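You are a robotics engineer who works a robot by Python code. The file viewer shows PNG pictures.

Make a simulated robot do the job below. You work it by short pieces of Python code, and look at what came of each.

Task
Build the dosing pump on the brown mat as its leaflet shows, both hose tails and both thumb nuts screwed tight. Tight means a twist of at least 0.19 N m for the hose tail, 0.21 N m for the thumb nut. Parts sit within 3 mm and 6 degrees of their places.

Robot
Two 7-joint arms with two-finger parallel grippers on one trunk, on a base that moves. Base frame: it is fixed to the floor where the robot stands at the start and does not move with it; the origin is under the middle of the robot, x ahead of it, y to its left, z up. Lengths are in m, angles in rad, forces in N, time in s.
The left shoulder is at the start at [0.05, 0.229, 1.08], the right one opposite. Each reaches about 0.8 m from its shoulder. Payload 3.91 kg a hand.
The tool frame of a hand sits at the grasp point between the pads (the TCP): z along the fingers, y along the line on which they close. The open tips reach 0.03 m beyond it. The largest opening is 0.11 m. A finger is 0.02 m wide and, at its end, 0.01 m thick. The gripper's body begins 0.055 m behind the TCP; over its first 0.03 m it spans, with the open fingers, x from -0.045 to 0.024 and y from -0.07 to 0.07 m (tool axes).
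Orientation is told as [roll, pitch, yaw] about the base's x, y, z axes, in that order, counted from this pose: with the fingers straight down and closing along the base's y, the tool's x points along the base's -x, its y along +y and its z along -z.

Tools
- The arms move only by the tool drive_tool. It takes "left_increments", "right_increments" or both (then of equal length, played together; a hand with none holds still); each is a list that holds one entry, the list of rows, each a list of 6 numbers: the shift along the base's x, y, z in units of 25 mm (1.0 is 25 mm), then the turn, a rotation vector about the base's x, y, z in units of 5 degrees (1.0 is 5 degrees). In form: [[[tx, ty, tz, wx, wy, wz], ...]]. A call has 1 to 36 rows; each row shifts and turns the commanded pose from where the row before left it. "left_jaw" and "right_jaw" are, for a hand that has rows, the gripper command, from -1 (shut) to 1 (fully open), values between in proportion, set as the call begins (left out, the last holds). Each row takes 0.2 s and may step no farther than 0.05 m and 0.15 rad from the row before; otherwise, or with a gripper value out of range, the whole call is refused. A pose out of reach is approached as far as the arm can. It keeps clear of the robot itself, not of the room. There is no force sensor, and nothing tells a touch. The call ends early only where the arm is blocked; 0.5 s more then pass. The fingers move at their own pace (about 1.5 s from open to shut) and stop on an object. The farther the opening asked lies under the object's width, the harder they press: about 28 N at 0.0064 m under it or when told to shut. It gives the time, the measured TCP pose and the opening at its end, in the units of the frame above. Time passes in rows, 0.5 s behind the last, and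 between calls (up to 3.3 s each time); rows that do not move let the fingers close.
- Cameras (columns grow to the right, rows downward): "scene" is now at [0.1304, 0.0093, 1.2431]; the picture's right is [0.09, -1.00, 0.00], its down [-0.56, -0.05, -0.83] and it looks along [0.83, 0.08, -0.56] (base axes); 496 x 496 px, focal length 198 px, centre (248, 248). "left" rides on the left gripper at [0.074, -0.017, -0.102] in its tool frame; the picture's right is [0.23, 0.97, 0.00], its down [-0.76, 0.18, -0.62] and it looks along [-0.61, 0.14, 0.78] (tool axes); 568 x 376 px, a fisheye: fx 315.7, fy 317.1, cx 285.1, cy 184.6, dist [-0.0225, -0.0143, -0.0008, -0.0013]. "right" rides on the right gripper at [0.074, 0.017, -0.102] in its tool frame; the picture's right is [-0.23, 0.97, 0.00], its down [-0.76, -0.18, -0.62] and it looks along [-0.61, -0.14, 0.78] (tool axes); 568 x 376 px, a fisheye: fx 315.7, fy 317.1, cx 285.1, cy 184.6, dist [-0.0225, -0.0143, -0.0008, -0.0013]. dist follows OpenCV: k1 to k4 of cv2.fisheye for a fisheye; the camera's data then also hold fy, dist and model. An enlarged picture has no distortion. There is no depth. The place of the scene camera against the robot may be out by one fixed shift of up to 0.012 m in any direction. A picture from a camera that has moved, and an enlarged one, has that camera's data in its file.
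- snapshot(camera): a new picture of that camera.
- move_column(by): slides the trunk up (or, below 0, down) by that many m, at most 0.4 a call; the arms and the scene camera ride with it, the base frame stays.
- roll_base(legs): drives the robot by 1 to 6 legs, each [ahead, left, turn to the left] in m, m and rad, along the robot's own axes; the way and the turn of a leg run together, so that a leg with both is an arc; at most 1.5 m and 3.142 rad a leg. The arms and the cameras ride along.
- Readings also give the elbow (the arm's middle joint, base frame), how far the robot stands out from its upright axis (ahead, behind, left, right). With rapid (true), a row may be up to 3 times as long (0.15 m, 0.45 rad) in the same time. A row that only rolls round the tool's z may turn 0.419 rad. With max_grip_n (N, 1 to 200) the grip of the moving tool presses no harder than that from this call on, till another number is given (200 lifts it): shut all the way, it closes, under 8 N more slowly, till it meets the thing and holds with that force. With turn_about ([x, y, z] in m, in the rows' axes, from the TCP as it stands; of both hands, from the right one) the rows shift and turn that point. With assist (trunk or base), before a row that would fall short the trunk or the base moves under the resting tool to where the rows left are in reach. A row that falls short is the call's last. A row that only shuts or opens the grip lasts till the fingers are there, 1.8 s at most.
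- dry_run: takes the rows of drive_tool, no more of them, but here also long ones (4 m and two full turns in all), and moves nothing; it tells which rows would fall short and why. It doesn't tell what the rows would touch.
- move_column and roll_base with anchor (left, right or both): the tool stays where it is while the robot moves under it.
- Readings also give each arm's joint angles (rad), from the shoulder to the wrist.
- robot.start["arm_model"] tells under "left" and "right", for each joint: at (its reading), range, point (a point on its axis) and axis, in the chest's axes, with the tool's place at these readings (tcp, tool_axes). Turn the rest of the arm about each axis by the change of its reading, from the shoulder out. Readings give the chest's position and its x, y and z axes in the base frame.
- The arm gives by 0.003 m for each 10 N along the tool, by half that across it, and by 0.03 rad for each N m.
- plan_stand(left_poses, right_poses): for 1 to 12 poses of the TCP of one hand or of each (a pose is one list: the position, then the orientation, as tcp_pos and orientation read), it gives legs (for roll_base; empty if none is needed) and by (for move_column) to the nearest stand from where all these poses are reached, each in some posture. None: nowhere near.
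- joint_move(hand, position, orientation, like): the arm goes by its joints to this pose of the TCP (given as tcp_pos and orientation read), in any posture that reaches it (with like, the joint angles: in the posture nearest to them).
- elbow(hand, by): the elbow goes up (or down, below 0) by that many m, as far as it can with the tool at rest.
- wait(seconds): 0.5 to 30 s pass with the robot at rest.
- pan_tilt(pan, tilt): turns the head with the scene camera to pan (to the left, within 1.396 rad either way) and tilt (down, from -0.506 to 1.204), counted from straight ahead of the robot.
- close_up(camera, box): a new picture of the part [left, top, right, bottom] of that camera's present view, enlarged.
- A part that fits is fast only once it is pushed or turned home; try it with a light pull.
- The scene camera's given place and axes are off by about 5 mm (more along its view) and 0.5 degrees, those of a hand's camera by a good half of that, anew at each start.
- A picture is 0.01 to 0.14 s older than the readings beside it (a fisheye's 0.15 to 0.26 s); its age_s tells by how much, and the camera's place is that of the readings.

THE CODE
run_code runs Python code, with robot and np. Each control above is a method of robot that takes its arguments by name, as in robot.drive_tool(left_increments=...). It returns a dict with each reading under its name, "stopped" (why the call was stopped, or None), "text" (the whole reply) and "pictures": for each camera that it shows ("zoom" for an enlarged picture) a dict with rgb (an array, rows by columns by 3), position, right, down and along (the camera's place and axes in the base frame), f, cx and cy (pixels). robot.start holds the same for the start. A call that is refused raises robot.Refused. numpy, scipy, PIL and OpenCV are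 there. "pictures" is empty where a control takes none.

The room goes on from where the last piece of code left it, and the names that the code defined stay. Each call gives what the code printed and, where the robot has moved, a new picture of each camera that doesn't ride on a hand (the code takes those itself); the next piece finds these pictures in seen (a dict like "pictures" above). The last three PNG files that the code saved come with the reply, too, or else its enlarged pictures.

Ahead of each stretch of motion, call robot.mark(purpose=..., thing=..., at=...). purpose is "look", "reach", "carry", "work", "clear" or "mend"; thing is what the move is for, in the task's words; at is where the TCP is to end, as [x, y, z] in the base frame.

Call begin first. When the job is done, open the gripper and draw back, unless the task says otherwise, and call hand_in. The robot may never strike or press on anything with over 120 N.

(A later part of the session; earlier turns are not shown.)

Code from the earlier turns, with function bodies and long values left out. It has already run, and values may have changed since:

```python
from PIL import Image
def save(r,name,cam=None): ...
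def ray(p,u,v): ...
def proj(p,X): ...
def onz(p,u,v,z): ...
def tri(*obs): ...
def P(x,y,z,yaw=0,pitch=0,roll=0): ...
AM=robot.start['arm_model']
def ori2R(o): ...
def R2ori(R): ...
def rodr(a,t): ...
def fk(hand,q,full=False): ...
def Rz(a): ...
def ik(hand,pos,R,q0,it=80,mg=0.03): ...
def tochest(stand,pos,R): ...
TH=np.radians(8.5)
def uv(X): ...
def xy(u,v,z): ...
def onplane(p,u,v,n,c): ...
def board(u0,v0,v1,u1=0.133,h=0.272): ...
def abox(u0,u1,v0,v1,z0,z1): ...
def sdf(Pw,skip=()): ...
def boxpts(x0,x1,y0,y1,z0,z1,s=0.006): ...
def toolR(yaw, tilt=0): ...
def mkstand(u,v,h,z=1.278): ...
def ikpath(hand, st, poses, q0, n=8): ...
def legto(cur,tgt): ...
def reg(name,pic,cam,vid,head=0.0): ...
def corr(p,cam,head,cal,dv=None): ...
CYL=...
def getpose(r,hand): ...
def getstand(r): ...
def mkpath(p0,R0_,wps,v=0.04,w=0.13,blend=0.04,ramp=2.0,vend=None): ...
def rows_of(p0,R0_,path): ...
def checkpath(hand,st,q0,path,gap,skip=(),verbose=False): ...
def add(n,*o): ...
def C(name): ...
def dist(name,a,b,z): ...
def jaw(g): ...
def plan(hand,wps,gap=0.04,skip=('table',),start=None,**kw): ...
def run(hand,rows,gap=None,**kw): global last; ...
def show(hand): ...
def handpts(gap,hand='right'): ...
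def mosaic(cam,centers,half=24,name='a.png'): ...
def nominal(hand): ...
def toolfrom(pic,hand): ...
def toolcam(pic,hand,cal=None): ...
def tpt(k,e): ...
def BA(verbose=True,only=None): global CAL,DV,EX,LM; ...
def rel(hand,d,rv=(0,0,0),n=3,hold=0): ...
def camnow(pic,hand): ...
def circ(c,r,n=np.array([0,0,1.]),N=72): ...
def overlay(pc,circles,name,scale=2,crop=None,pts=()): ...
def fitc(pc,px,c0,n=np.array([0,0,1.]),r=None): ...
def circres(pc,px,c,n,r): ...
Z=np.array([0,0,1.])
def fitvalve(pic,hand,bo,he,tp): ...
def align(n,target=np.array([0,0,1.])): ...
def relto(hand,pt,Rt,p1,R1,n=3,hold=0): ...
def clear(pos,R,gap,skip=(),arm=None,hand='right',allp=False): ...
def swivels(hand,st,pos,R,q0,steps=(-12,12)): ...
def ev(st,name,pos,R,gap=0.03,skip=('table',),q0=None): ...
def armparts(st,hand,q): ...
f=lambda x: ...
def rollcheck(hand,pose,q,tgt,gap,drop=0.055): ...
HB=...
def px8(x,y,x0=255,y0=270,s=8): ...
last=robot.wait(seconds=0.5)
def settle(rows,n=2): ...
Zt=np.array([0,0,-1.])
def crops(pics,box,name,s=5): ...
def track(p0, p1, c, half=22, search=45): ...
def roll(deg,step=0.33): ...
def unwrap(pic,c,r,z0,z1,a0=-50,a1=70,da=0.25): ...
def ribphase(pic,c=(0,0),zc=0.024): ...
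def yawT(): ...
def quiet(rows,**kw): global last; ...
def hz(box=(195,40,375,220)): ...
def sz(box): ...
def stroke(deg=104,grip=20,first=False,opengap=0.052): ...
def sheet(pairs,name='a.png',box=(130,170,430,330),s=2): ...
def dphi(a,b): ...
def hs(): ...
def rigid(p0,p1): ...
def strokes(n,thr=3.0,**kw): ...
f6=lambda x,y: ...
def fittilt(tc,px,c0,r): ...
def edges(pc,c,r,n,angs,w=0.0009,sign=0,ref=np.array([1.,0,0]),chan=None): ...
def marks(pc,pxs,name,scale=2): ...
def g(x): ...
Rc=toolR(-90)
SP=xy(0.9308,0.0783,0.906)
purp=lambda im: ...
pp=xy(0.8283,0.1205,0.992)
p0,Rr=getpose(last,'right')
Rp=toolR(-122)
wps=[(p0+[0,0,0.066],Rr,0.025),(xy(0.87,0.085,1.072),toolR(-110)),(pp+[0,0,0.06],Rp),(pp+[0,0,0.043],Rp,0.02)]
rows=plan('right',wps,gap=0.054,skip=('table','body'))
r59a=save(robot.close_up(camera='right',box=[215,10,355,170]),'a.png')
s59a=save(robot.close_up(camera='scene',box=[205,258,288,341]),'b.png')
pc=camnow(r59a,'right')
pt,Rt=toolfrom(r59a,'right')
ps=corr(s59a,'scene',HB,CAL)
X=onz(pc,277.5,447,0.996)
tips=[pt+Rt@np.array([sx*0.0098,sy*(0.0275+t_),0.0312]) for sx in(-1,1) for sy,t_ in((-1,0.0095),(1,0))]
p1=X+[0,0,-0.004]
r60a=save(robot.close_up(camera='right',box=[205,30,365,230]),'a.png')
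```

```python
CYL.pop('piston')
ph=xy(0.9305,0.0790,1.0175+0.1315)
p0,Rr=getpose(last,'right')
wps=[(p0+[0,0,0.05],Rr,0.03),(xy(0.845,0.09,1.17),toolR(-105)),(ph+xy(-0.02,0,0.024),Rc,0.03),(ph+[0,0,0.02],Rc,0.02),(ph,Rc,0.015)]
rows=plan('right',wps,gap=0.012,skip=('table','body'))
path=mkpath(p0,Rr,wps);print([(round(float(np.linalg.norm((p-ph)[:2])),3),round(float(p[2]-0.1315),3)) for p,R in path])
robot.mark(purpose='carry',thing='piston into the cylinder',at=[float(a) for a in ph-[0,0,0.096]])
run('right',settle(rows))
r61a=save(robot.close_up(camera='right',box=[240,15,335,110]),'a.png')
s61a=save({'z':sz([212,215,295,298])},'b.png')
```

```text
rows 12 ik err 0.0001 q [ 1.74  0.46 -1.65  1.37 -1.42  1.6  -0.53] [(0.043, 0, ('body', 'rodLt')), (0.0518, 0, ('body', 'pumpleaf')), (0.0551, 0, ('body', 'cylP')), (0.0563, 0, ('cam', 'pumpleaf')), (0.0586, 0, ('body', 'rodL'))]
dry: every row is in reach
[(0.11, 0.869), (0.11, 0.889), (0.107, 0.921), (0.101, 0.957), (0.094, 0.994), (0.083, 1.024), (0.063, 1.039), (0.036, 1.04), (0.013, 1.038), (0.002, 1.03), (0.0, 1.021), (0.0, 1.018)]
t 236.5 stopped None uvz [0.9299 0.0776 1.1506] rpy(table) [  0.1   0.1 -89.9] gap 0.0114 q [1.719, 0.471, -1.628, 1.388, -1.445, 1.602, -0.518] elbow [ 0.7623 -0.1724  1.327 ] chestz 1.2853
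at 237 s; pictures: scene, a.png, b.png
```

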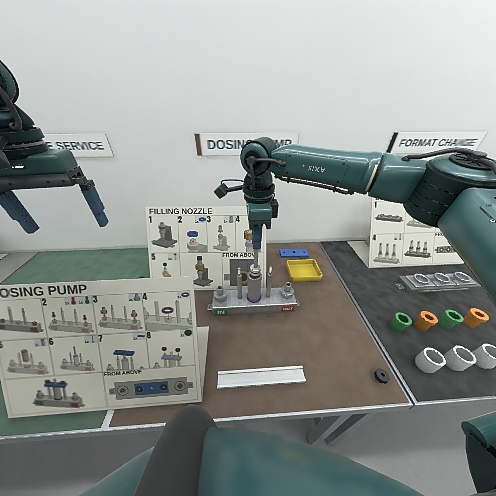

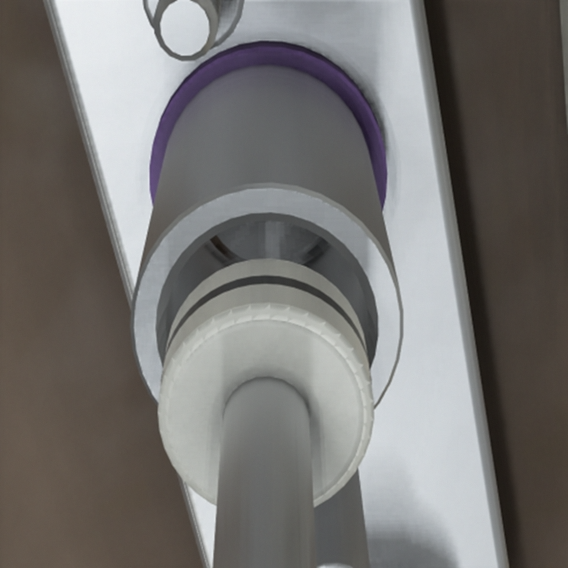

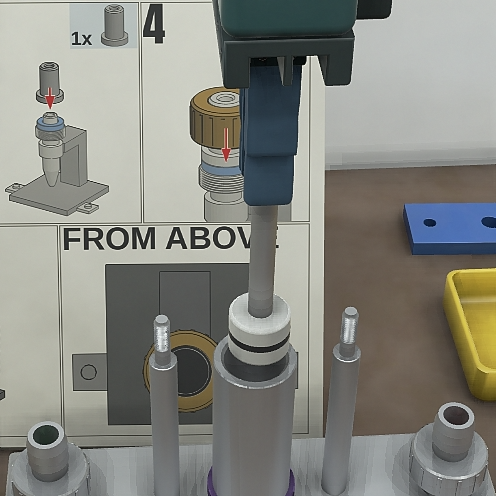

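```python
tc=toolcam(r61a,'right');pt,Rt=toolfrom(r61a,'right');print(uv(pt),Rt[:,2]);ps=corr(s61a,'scene',HB,CAL)
m0=fitc(tc,[(134,320),(150,255),(200,207),(268,187),(335,205),(385,255),(400,315),(390,375),(142,370)],np.array([0,0,0.1425]))
em=edges(tc,m0[0],m0[1],Zt,range(-115,95,7),w=0.0005,sign=-1);print('mouth',fitc(tc,em,m0[0]),len(em))
b0=fitc(tc,[(175,320),(200,283),(235,263),(270,259),(305,265),(340,290),(360,322)],np.array([0,0,0.13]));eb=edges(tc,b0[0],b0[1],Zt,range(-80,55,7),w=0.0005,sign=-1);print('piston bottom',fitc(tc,eb,b0[0]),len(eb))
h0=fitc(tc,[(159,410),(175,465),(210,498),(330,497),(362,458),(373,410)],np.array([0,0,0.112]));print('piston head top',h0)
t60=toolcam(r60a,'right');print('at pick',fitc(t60,[(226,170),(234,197),(252,216),(312,215),(331,196),(339,170)],np.array([0,0,0.112])))
ms=fitc(ps,[(215,360),(222,377),(238,387),(256,389),(275,385),(290,374),(297,358),(220,345),(292,343)],SP*[1,1,0]+[0,0,1.008]);print('mouth scene',uv(ms[0]),ms[1:])
hs_=fitc(ps,[(229,316),(240,298),(282,298),(291,316),(284,331),(260,340),(237,332)],SP*[1,1,0]+[0,0,1.038]);print('head scene',uv(hs_[0]),hs_[1:])
overlay(ps,[(ms[0],ms[1]),(hs_[0],hs_[1]),(ms[0]+[0,0,0.03],hs_[1])],'b.png',scale=8,crop=(200,280,310,400));marks(tc,[em,eb],'a.png',scale=1)
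```

```text
[0.9289 0.0769 1.1496] [ 0.0026  0.0007 -1.    ]
mouth (array([0.0014, 0.0004, 0.1425]), np.float64(0.020592877802854705), 0.0005566817291842267) 28
piston bottom (array([0.0005, 0.0001, 0.13  ]), np.float64(0.015008810430743796), 2.693123545724832e-05) 20
piston head top (array([-0.0005, -0.    ,  0.112 ]), np.float64(0.015032426327478768), 0.0002173959839219964)
at pick (array([-0.0002,  0.    ,  0.112 ]), np.float64(0.01515098288485585), 0.00017075080572632843)
mouth scene [0.931  0.0807 1.008 ] (np.float64(0.020670802746304437), 0.0009712405892491165)
head scene [0.93   0.0794 1.038 ] (np.float64(0.015794952588024977), 0.0010308200796263732)
at 237 s; pictures: b.png, a.png
```

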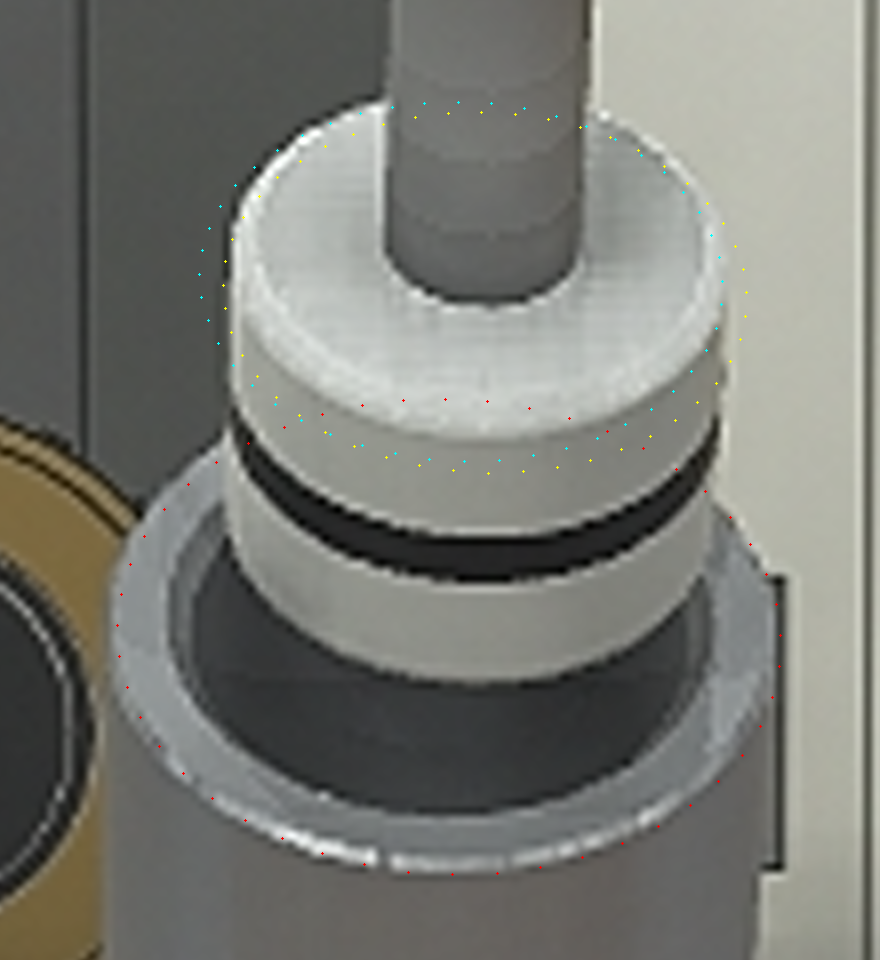

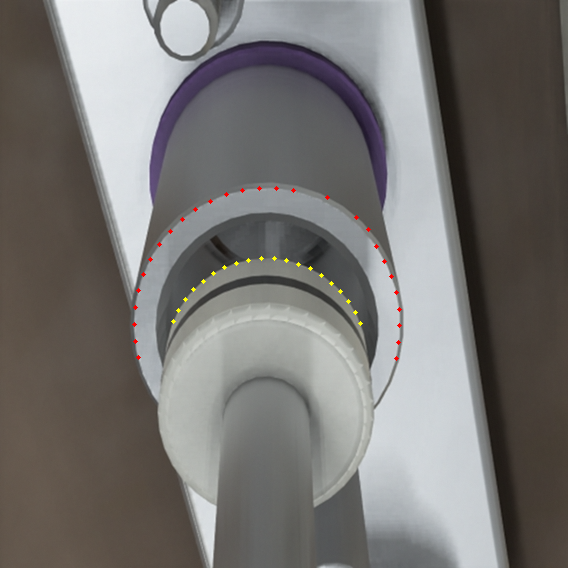

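```python
run('right',rel('right',xy(0.0005,0.0015,-0.005),n=2)+rel('right',[0,0,-0.02],n=4,hold=2))
r62a=save(robot.close_up(camera='right',box=[240,15,335,110]),'a.png')
s62a=sz([212,215,295,298]);crops([s61a,s62a],(190,150,320,400),'b.png',s=4)
print('finger',track(s61a,s62a,(268,195),18,60),'label',track(s61a,s62a,(352,330),20,10),'piston in hand',track(r61a,r62a,(266,420),60,15))
print('expected',proj(ps,pt+xy(-0.015,0.0015,-0.056))-proj(ps,pt+xy(-0.0155,0,-0.031)))
```

```text
t 238.2 stopped None uvz [0.9308 0.0794 1.1232] rpy(table) [  0.1   0.1 -90. ] gap 0.0114 q [1.677, 0.468, -1.646, 1.393, -1.475, 1.56, -0.515] elbow [ 0.7641 -0.172   1.3168] chestz 1.2853
finger (array([-6.0889, 43.9248], dtype=float32), 0.944) label (array([0.0179, 0.0123], dtype=float32), 0.995) piston in hand (array([-0.0895, -0.0984], dtype=float32), 0.996)
expected [-5.4037 43.9419]
at 238 s; pictures: scene, a.png, b.png
```

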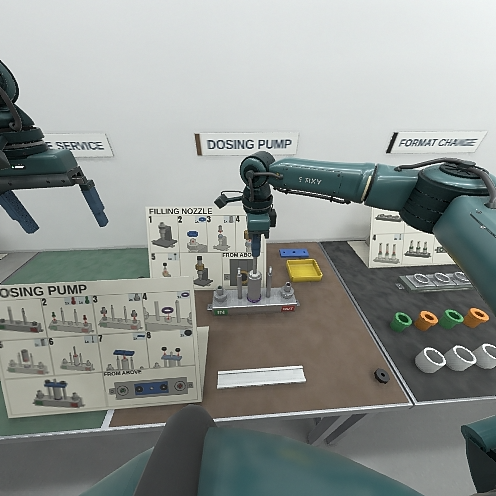

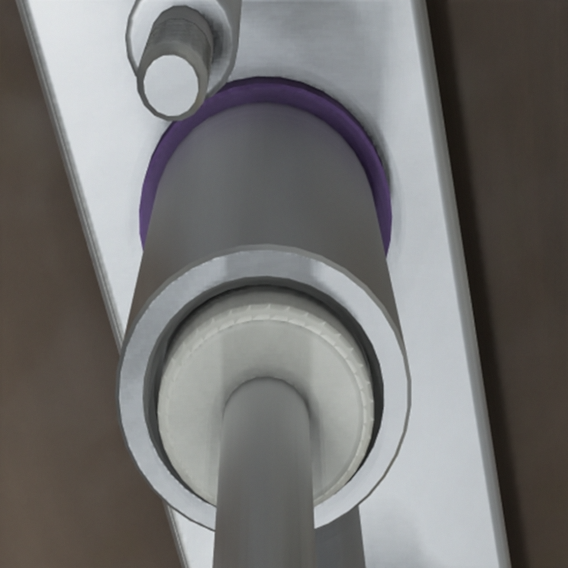

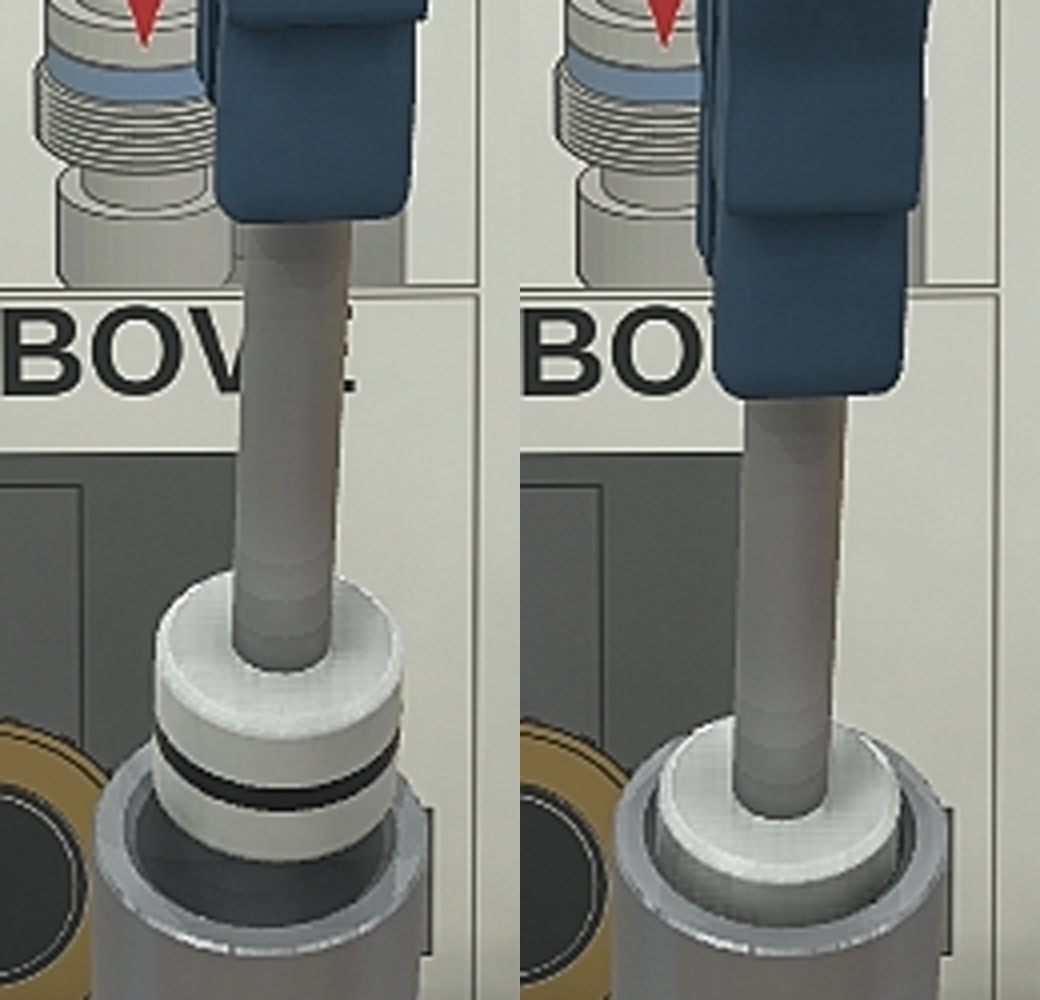

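```python
robot.mark(purpose='work',thing='piston',at=[float(a) for a in xy(0.9308,0.079,1.054)])
p62=getpose(last,'right')[0]
run('right',rel('right',[0,0,-0.064],n=6)+rel('right',[0,0,-0.008],n=2,hold=2))
r63a=hz((225,40,345,200));save({'z':r63a},'a.png')
s63a=sz([212,215,295,298]);crops([s62a,s63a],(150,200,370,496),'b.png',s=3)
print('finger',track(s62a,s63a,(262,240),14,130),'label',track(s62a,s63a,(352,330),20,10))
for dz in(0.068,0.070,0.072):print('expected',dz,proj(ps,pt+xy(-0.015,0.0015,-0.056-dz))-proj(ps,pt+xy(-0.015,0.0015,-0.056)))
```

```text
t 240.3 stopped None uvz [0.9307 0.0794 1.0562] rpy(table) [  0.3  -0.1 -89.9] gap 0.0114 q [1.585, 0.459, -1.716, 1.382, -1.534, 1.436, -0.513] elbow [ 0.766  -0.1672  1.2825] chestz 1.2839
finger (array([14.3342,  2.0696], dtype=float32), 0.814) label (array([ 0.3922, -3.133 ], dtype=float32), 0.822)
expected 0.068 [ -4.4525 109.0206]
expected 0.07 [ -4.5736 111.9863]
expected 0.072 [ -4.6942 114.9393]
at 240 s; pictures: scene, a.png, b.png
```

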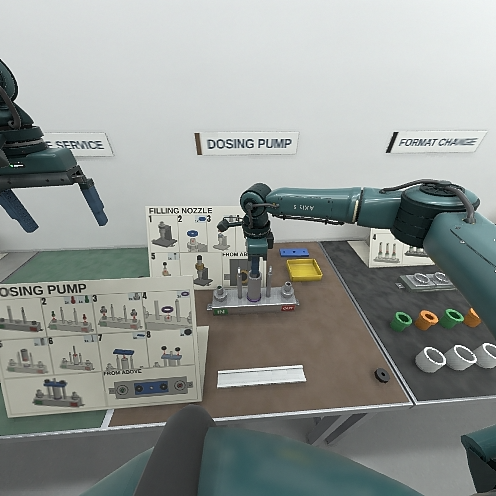

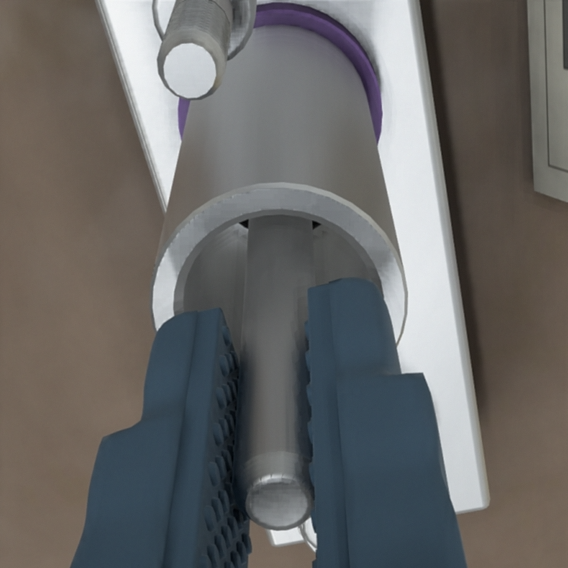

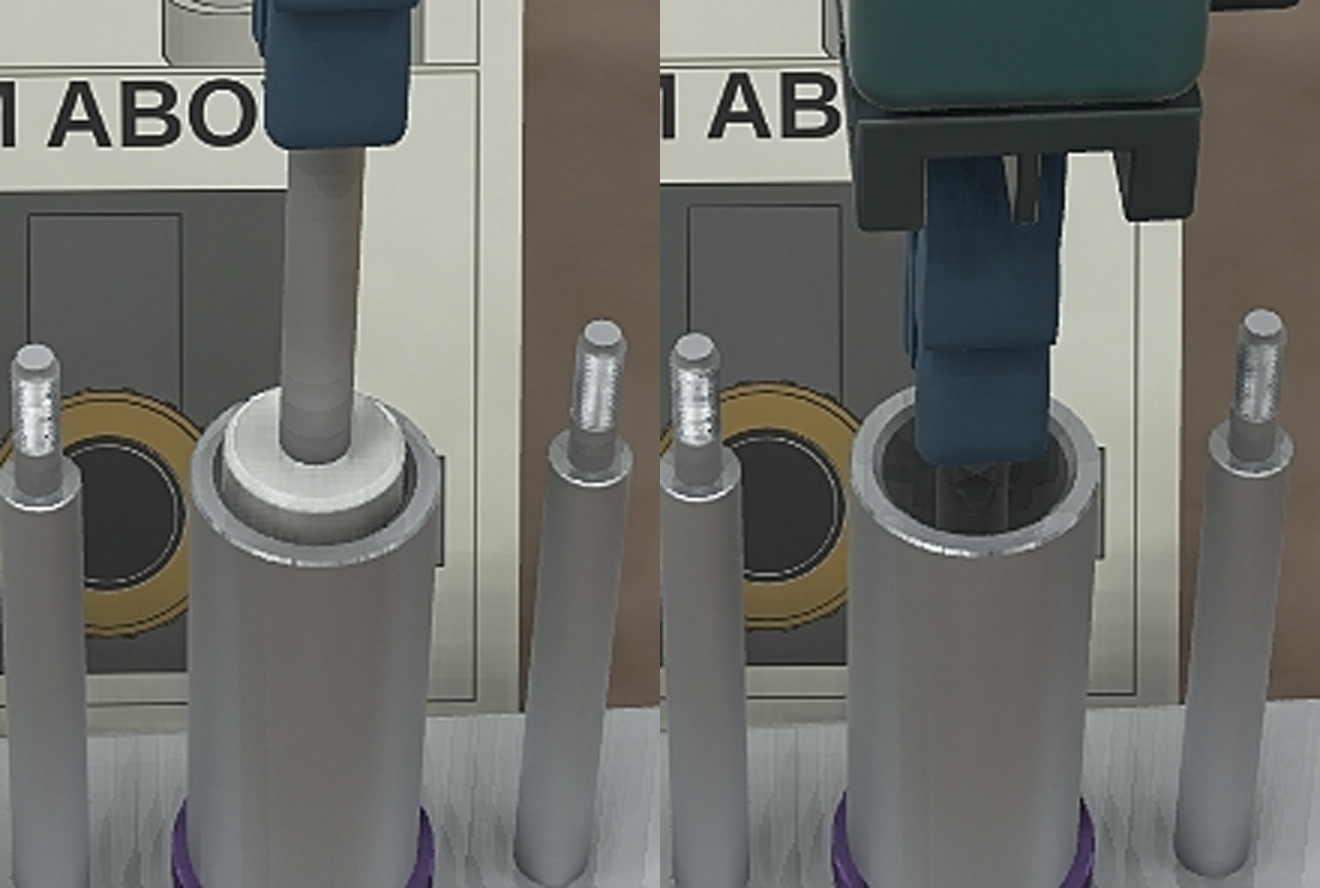

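```python
robot.mark(purpose='clear',thing='piston',at=[float(a) for a in xy(0.9308,0.079,1.12)])
quiet([[0.]*6]*2,right_jaw=jaw(0.04));r64a=hz((225,40,345,200));save({'z':r64a},'a.png');show('right')
CYL['pistonP']=(0.9308,0.0785,1.0,1.06,0.0065)
qR=last['right_joint angles'];print(uv(LM['plL']),uv(LM['plM']),uv(LM['plR']))
for (u_,v_,h,z) in ((0.44,0.05,30,1.28),(0.44,0.05,35,1.28),(0.435,0.06,42,1.28),(0.43,0.05,45,1.28),(0.44,0.04,28,1.2)):
    st=mkstand(u_,v_,h,z);print(u_,v_,h,z)
    ev(st,'plate',xy(1.197,-0.1236,0.893),toolR(-91),0.056)
    ev(st,'place',xy(0.931,0.0785,1.04),toolR(-90),0.04,skip=('table','pistonP','cylP'))
    ev(st,'nut1',LM['nut1']+[0,0,0.013],toolR(-90),0.05)
```

```text
t 241.3 stopped None uvz [0.9293 0.0792 1.0504] rpy(table) [  0.3  -0.1 -89.9] gap 0.0404 q [1.58, 0.461, -1.719, 1.388, -1.539, 1.429, -0.51] elbow [ 0.7654 -0.1715  1.2841] chestz 1.2838
[ 1.1982 -0.0777  0.8732] [ 1.1974 -0.1236  0.8725] [ 1.1958 -0.1698  0.8721]
0.44 0.05 30 1.28
   plate err 0.015 [ 1.21  0.57 -1.64  0.16 -1.36  1.18 -1.47] el [ 0.89 -0.13  1.18] [(0.0228, 'fing', 'tray'), (0.0466, 'body', 'wall')]
   place err 0.000 [ 1.6   0.89 -1.77  1.88 -1.61  1.4  -0.06] el [ 0.89 -0.22  1.28] [(0.0331, 'fing', 'rodR'), (0.0347, 'fing', 'rodL')]
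   nut1 err 0.088 [-0.89  1.94 -0.68  2.47 -0.05 -0.67 -2.29] el [ 0.82 -0.33  1.33] [(0.152, 'cam', 'channel'), (0.1793, 'fing', 'channel')]
0.44 0.05 35 1.28
   plate err 0.005 [ 1.18  0.7  -1.66  0.2  -1.3   1.2  -1.47] el [ 0.91 -0.13  1.18] [(0.0228, 'fing', 'tray'), (0.0466, 'body', 'wall')]
   place err 0.000 [ 1.61  1.03 -1.78  1.96 -1.62  1.4  -0.02] el [ 0.9  -0.22  1.28] [(0.0331, 'fing', 'rodR'), (0.0347, 'fing', 'rodL')]
   nut1 err 0.083 [-0.36  1.82 -1.26  2.47 -0.09 -0.67 -2.39] el [ 0.81 -0.34  1.33] [(0.152, 'cam', 'channel'), (0.1793, 'fing', 'channel')]
0.435 0.06 42 1.28
   plate err 0.000 [ 1.14  0.95 -1.72  0.39 -1.19  1.16 -1.44] el [ 0.92 -0.14  1.2 ] [(0.0228, 'fing', 'tray'), (0.0466, 'body', 'wall')]
   place err 0.000 [ 1.63  1.26 -1.81  2.07 -1.64  1.4  -0.03] el [ 0.9  -0.22  1.28] [(0.0331, 'fing', 'rodR'), (0.0347, 'fing', 'rodL')]
   nut1 err 0.109 [ 0.73  1.96 -2.37  2.42 -0.05 -0.57 -2.64] el [ 0.76 -0.35  1.35] [(0.152, 'cam', 'channel'), (0.1793, 'fing', 'channel')]
0.43 0.05 45 1.28
   plate err 0.000 [ 1.13  1.01 -1.74  0.43 -1.15  1.14 -1.43] el [ 0.92 -0.14  1.2 ] [(0.0228, 'fing', 'tray'), (0.0466, 'body', 'wall')]
   place err 0.000 [ 1.64  1.32 -1.82  2.08 -1.64  1.4  -0.02] el [ 0.9  -0.22  1.28] [(0.0331, 'fing', 'rodR'), (0.0347, 'fing', 'rodL')]
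   nut1 err 0.111 [ 0.87  2.02 -2.51  2.42 -0.02 -0.57 -2.7 ] el [ 0.75 -0.35  1.35] [(0.152, 'cam', 'channel'), (0.1793, 'fing', 'channel')]
0.44 0.04 28 1.2
   plate err 0.004 [ 1.37  0.54 -1.66  0.17 -1.41  1.35 -1.44] el [ 0.9  -0.14  1.14] [(0.0228, 'fing', 'tray'), (0.0466, 'body', 'wall')]
   place err 0.000 [ 1.73  0.81 -1.68  1.83 -1.46  1.55 -0.07] el [ 0.89 -0.22  1.23] [(0.0331, 'fing', 'rodR'), (0.0347, 'fing', 'rodL')]
   nut1 err 0.099 [-0.56  2.23 -0.9   2.38 -0.02 -0.02 -2.24] el [ 0.8  -0.31  1.34] [(0.152, 'cam', 'channel'), (0.1793, 'fing', 'channel')]
at 241 s; pictures: scene, a.png
```

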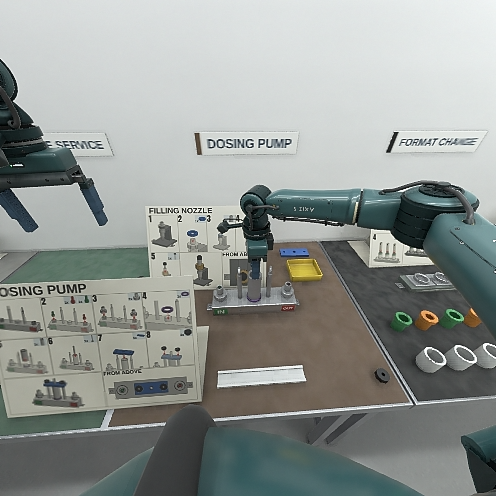

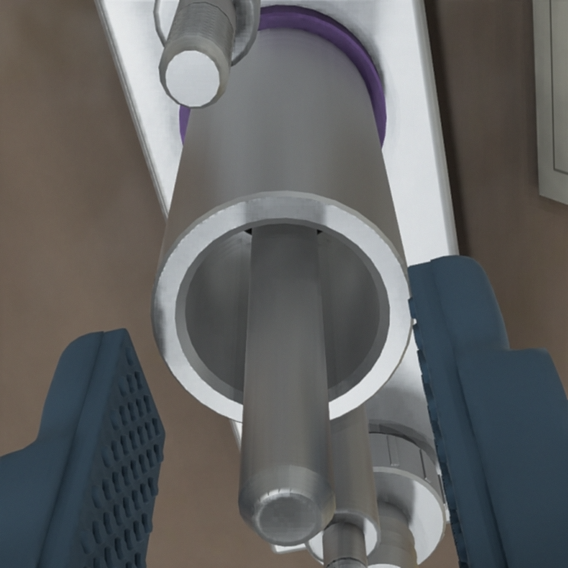

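```python
print(LM)
r=robot.snapshot(camera='scene'); p=r['pictures']['scene']
Image.fromarray(p['rgb']).resize((992,992),Image.LANCZOS).save('s.png')
```

```text
{'nut1': array([ 0.7164, -0.1167,  0.8813]), 'ring': array([0.6993, 0.002 , 0.8696]), 'tailR': array([ 0.8857, -0.0555,  0.9043]), 'cyl': array([0.8222, 0.0208, 0.9557]), 'green': array([1.1836, 0.1615, 0.8976]), 'plL': array([1.1966, 0.1003, 0.8732]), 'plM': array([1.2025, 0.0547, 0.8725]), 'plR': array([1.2077, 0.0088, 0.8721]), 'OUT': array([0.9254, 0.1114, 0.9261]), 'IN': array([0.8929, 0.3244, 0.9252]), 'spig': array([0.9096, 0.2183, 0.9219]), 'piston': array([0.8015, 0.2436, 0.9958]), 'tailL': array([0.8245, 0.1727, 0.904 ]), 'rodL': array([0.9034, 0.2639, 1.0352]), 'rodR': array([0.9171, 0.1726, 1.0357]), 'flange': array([0.9036, 0.6453, 0.9098]), 'needle': array([0.8419, 0.5119, 0.985 ]), 'red': array([0.8282, 0.5812, 0.8967]), 'nut2': array([0.9743, 0.6515, 0.8793]), 'leafTR': array([0.7783, 0.3458, 1.1234])}
at 241 s; pictures: s.png
```

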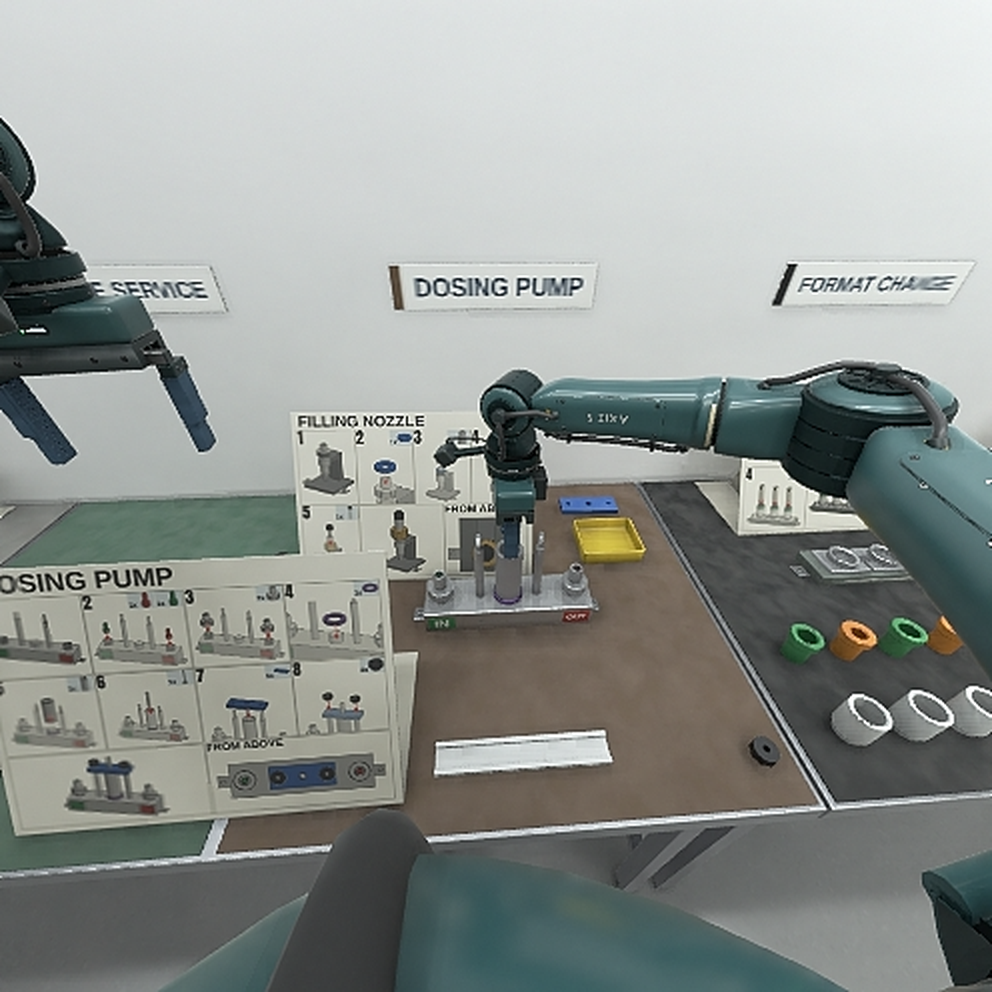

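```python
a=sz((100,325,200,425)); b=sz((20,345,120,425)); c=sz((268,232,328,292))
Image.fromarray(a['rgb']).resize((1000,1000),Image.LANCZOS).save('a.png')
Image.fromarray(b['rgb']).save('b.png')
Image.fromarray(c['rgb']).resize((900,900),Image.LANCZOS).save('c.png')
```

```text
at 241 s; pictures: a.png, b.png, c.png
```

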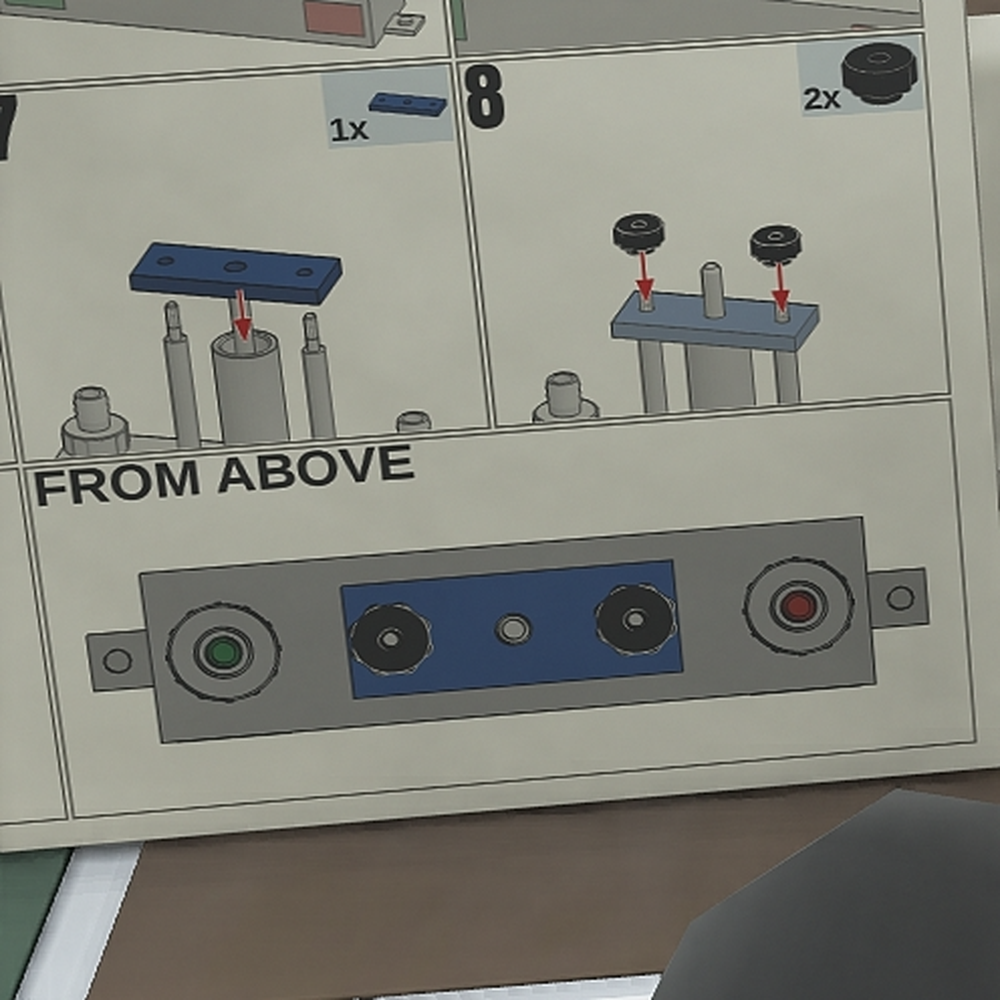

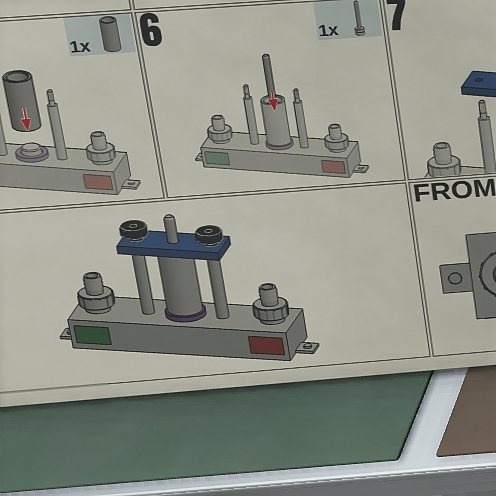

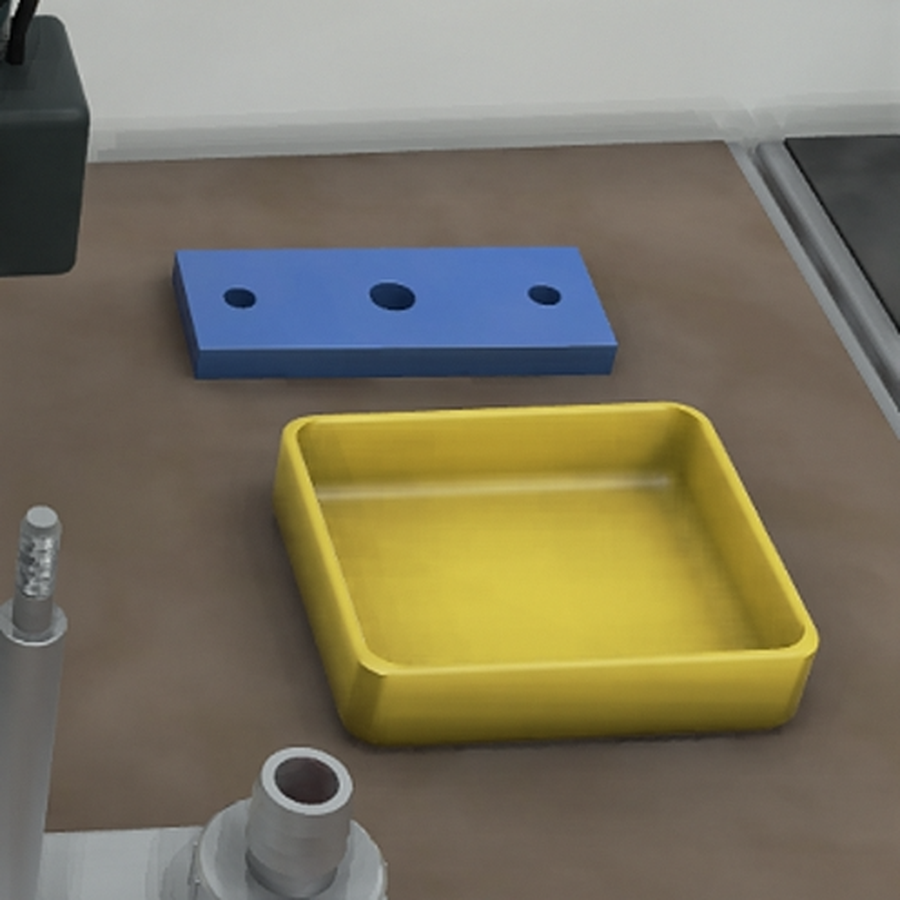

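```python
pc=corr(c,'scene',getstand(last)[2],CAL);s=c['rgb'].shape[0]/900
pts={'bl':(175,251),'br':(578,247),'fr':(617,345),'fl':(197,349),'hL':(240,298),'hM':(392,296),'hR':(544,295)}
PP={k:onz(pc,(a_+.5)*s-.5,(b_+.5)*s-.5,0.8728) for k,(a_,b_) in pts.items()}
for k,X in PP.items(): print(k,uv(X))
print('bottom fl',uv(onz(pc,(197.5)*s-.5,378.5*s-.5,0.861)),uv(onz(pc,(611.5)*s-.5,374.5*s-.5,0.861)))
qR=np.array(last['right_joint angles'])
for st_ in [(0.425,0.05,45),(0.42,0.04,50),(0.42,0.03,55),(0.42,0.02,60),(0.415,0.02,65)]:
    st=mkstand(*st_,z=1.28);print(st_, 'leg dist',np.hypot(st_[0]-0.70,st_[1]+0.233).round(3))
    q=ev(st,'plate',xy(1.197,-0.1236,0.894),toolR(-91),0.06)
    q=ev(st,'pump',xy(0.931,0.079,1.04),toolR(-90),0.045,skip=('table','pistonP'),q0=q)
```

```text
bl [ 1.2235 -0.0631  0.8728]
br [ 1.2185 -0.1872  0.8728]
fr [ 1.1713 -0.1847  0.8728]
fl [ 1.1765 -0.0607  0.8728]
hL [ 1.1995 -0.0783  0.8728]
hM [ 1.1979 -0.1242  0.8728]
hR [ 1.1958 -0.17    0.8728]
bottom fl [ 1.1772 -0.0621  0.861 ] [ 1.172  -0.1854  0.861 ]
(0.425, 0.05, 45) leg dist 0.395
   plate err 0.000 [ 1.12  0.96 -1.72  0.31 -1.14  1.17 -1.49] el [ 0.92 -0.12  1.19] [(0.0208, 'fing', 'tray'), (0.0466, 'body', 'wall')]
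   pump err 0.000 [ 1.58  1.32 -1.75  2.06 -1.65  1.42 -0.04] el [ 0.9  -0.22  1.28] [(0.0008, 'fing', 'cylP'), (0.0348, 'fing', 'rodR')]
(0.42, 0.04, 50) leg dist 0.391
   plate err 0.000 [ 1.1   1.1  -1.79  0.43 -1.05  1.12 -1.45] el [ 0.92 -0.13  1.2 ] [(0.0208, 'fing', 'tray'), (0.0466, 'body', 'wall')]
   pump err 0.000 [ 1.58  1.43 -1.75  2.09 -1.66  1.42 -0.03] el [ 0.9  -0.22  1.28] [(0.0008, 'fing', 'cylP'), (0.0348, 'fing', 'rodR')]
(0.42, 0.03, 55) leg dist 0.384
   plate err 0.000 [ 1.11  1.24 -1.93  0.56 -0.93  1.05 -1.43] el [ 0.93 -0.14  1.22] [(0.0208, 'fing', 'tray'), (0.0466, 'body', 'wall')]
   pump err 0.000 [ 1.59  1.55 -1.77  2.13 -1.67  1.42 -0.02] el [ 0.9  -0.22  1.28] [(0.0008, 'fing', 'cylP'), (0.0348, 'fing', 'rodR')]
(0.42, 0.02, 60) leg dist 0.377
   plate err 0.000 [ 1.17  1.35 -2.13  0.64 -0.77  0.99 -1.45] el [ 0.94 -0.14  1.24] [(0.0208, 'fing', 'tray'), (0.0466, 'body', 'wall')]
   pump err 0.000 [ 1.62  1.67 -1.8   2.17 -1.68  1.43 -0.02] el [ 0.91 -0.22  1.27] [(0.0008, 'fing', 'cylP'), (0.0348, 'fing', 'rodR')]
(0.415, 0.02, 65) leg dist 0.381
   plate err 0.000 [ 1.23  1.4  -2.44  0.61 -0.45  0.95 -1.58] el [ 0.94 -0.11  1.24] [(0.0208, 'fing', 'tray'), (0.0466, 'body', 'wall')]
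   pump err 0.000 [ 1.64  1.84 -1.81  2.2  -1.69  1.44 -0.06] el [ 0.89 -0.22  1.27] [(0.0008, 'fing', 'cylP'), (0.0348, 'fing', 'rodR')]
at 241 s; pictures: none, as the robot has not moved
```

```python
print(AM['right']['range'])
p0,Rr=getpose(last,'right')
rows=plan('right',[(p0+[0,0,0.062],Rr,0.03),(xy(0.965,-0.085,1.115),toolR(-92),0.045)],gap=0.045,skip=('table',))
stC=mkstand(0.42,0.03,55,z=1.28);cur=getstand(last);leg=legto(cur[:3],stC);print(leg)
q=np.array(last['right_joint angles']);q=ikpath('right',cur,[(xy(0.965,-0.085,1.115),toolR(-92))],q)[-1][0]
for f in np.linspace(0,1,7):
    dh=leg[2]*f;s=1 if abs(dh)<1e-6 else np.sin(dh/2)/(dh/2)
    d=Rz(cur[2]+dh/2)@np.array([leg[0],leg[1],0])*f*s;st=(cur[0]+d[0],cur[1]+d[1],cur[2]+dh,cur[3])
    q,e=ik('right',*tochest(st,xy(0.965,-0.085,1.115),toolR(-92)),q)
    pl,Rl=fk('left',last['left_joint angles']);pl=Rz(st[2])@pl+[st[0],st[1],st[3]]
    print(uv(np.array([st[0],st[1],0]))[:2],np.degrees(st[2]-TH).round(0),q.round(2),round(e,4),'left',uv(pl).round(2))
print(robot.plan_stand(right_poses=[[*xy(1.198,-0.124,0.894),*R2ori(toolR(-92))],[*xy(1.198,-0.124,0.98),*R2ori(toolR(-92))]])['text'])
```

```text
[[-1.15192, 2.96706], [-0.40143, 2.56563], [-2.56563, 2.56563], [0.03491, 2.51327], [-2.86234, 2.86234], [-2.00713, 2.00713], [-3.00197, 3.00197]]
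rows 8 ik err 0.0002 q [ 1.69  0.79 -1.69  1.36 -1.48  1.55 -0.83] [(0.0145, 0, ('fing', 'pistonP')), (0.0184, 0, ('fing', 'cylP')), (0.0367, 0, ('fing', 'rodRt')), (0.037, 0, ('fing', 'rodLt')), (0.0389, 0, ('fing', 'rodR'))]
dry: every row is in reach
[-0.023280103526346217, -0.105901165979069, 0.8220859031256381]
[0.3856 0.1296] 8.0 [ 1.69  0.79 -1.69  1.36 -1.48  1.55 -0.83] 0.0 left [0.86 0.45 1.26]
[0.3854 0.1116] 16.0 [ 1.71  0.99 -1.7   1.52 -1.49  1.56 -0.74] 0.0001 left [0.81 0.49 1.26]
[0.3877 0.0937] 24.0 [ 1.73  1.2  -1.71  1.66 -1.51  1.58 -0.66] 0.0001 left [0.76 0.53 1.26]
[0.3924 0.0762] 31.0 [ 1.76  1.41 -1.72  1.8  -1.53  1.6  -0.6 ] 0.0001 left [0.7  0.56 1.26]
[0.3995 0.0596] 39.0 [ 1.78  1.62 -1.71  1.92 -1.55  1.65 -0.55] 0.0001 left [0.64 0.58 1.26]
[0.4087 0.0441] 47.0 [ 1.8   1.84 -1.68  2.03 -1.58  1.7  -0.52] 0.0001 left [0.57 0.59 1.26]
[0.42 0.03] 55.0 [ 1.81  2.07 -1.64  2.13 -1.59  1.75 -0.51] 0.0001 left [0.51 0.59 1.26]
legs: [[0.0, -0.15, 0.0], [0.0, 0.0, 1.047]]
by: -0.1
at 241 s; pictures: scene
```

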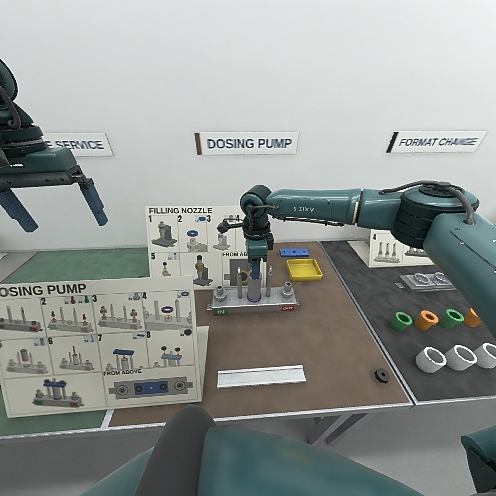

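```python
rows=plan('right',[(p0+[0,0,0.062],Rr,0.03),(xy(0.995,-0.07,1.11),toolR(-92),0.045)],gap=0.045,skip=('table',))
robot.mark(purpose='reach',thing='blue plate',at=[float(x) for x in xy(1.198,-0.124,0.894)])
run('right',rows,gap=0.07)
leg=legto(getstand(last)[:3],stC)
last=robot.roll_base(legs=[leg],anchor='right');show('right');print(last['text'][:300])
st=getstand(last);print(uv(np.array([st[0],st[1],0])),np.degrees(st[2]-TH))
```

```text
rows 8 ik err 0.0000 q [ 1.67  0.68 -1.69  1.18 -1.48  1.55 -0.9 ] [(0.0145, 0, ('fing', 'pistonP')), (0.0183, 0, ('fing', 'cylP')), (0.0367, 0, ('fing', 'rodRt')), (0.037, 0, ('fing', 'rodLt')), (0.0388, 0, ('fing', 'rodR'))]
dry: every row is in reach
t 243.3 stopped None uvz [ 0.9959 -0.0707  1.1115] rpy(table) [ -0.2   0.4 -91.9] gap 0.0702 q [1.655, 0.675, -1.66, 1.173, -1.489, 1.562, -0.908] elbow [ 0.7454 -0.2314  1.3018] chestz 1.2838
t 250.3 stopped None uvz [ 0.9963 -0.0712  1.1113] rpy(table) [ -0.1   0.2 -92.1] gap 0.0702 q [1.792, 1.97, -1.653, 2.009, -1.592, 1.717, -0.534] elbow [ 0.8162 -0.3112  1.2589] chestz 1.2813
t: 250.3
left_tcp_pos: [0.4169, 0.6642, 1.2602]
left_orientation: [0.0, 0.0, 1.106]
left_finger_gap: 0.1102
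left_joint angles: [1.887, 0.724, -1.52, 1.393, -1.377, 1.866, -2.438]
left_elbow: [0.1611, 0.5332, 1.3589]
right_tcp_pos: [0.9959, 0.0768, 1.1113]
right_orientation: [-0.002, 0.003, -1.459]
r
[0.4198 0.0301 0.    ] 54.917012664275695
at 250 s; pictures: scene
```

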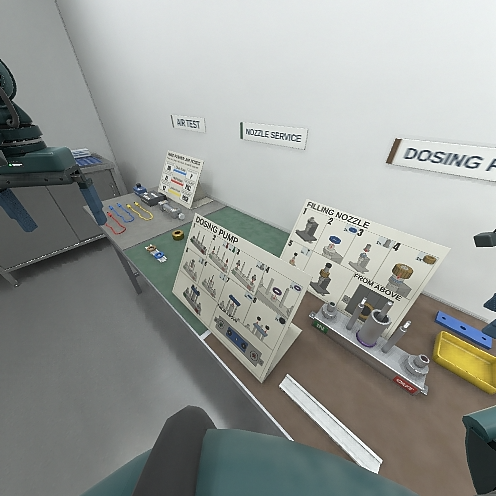

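```python
robot.mark(purpose='look',thing='blue plate and pump',at=last['right_tcp_pos'])
last=robot.pan_tilt(pan=-0.98,tilt=0.62);print(last['head pan, tilt'])
sc=robot.snapshot(camera='scene')['pictures']['scene'];HC=getstand(last)[2]
pc=corr(sc,'scene',HC,CAL);print(uv(pc['position']))
for n_,X in [('pump',xy(0.931,0.079,1.02)),('plate',xy(1.198,-0.124,0.873))]: print(n_,proj(pc,X))
h=robot.snapshot(camera='right')['pictures']['right']
Image.fromarray(sc['rgb']).resize((992,992),Image.LANCZOS).save('s.png')
Image.fromarray(h['rgb']).resize((1136,752),Image.LANCZOS).save('h.png')
```

```text
[-0.977, 0.62]
[0.5375 0.0548 1.4307]
pump [236.6326 284.7291]
plate [286.0184 263.0486]
at 252 s; pictures: scene, s.png, h.png
```

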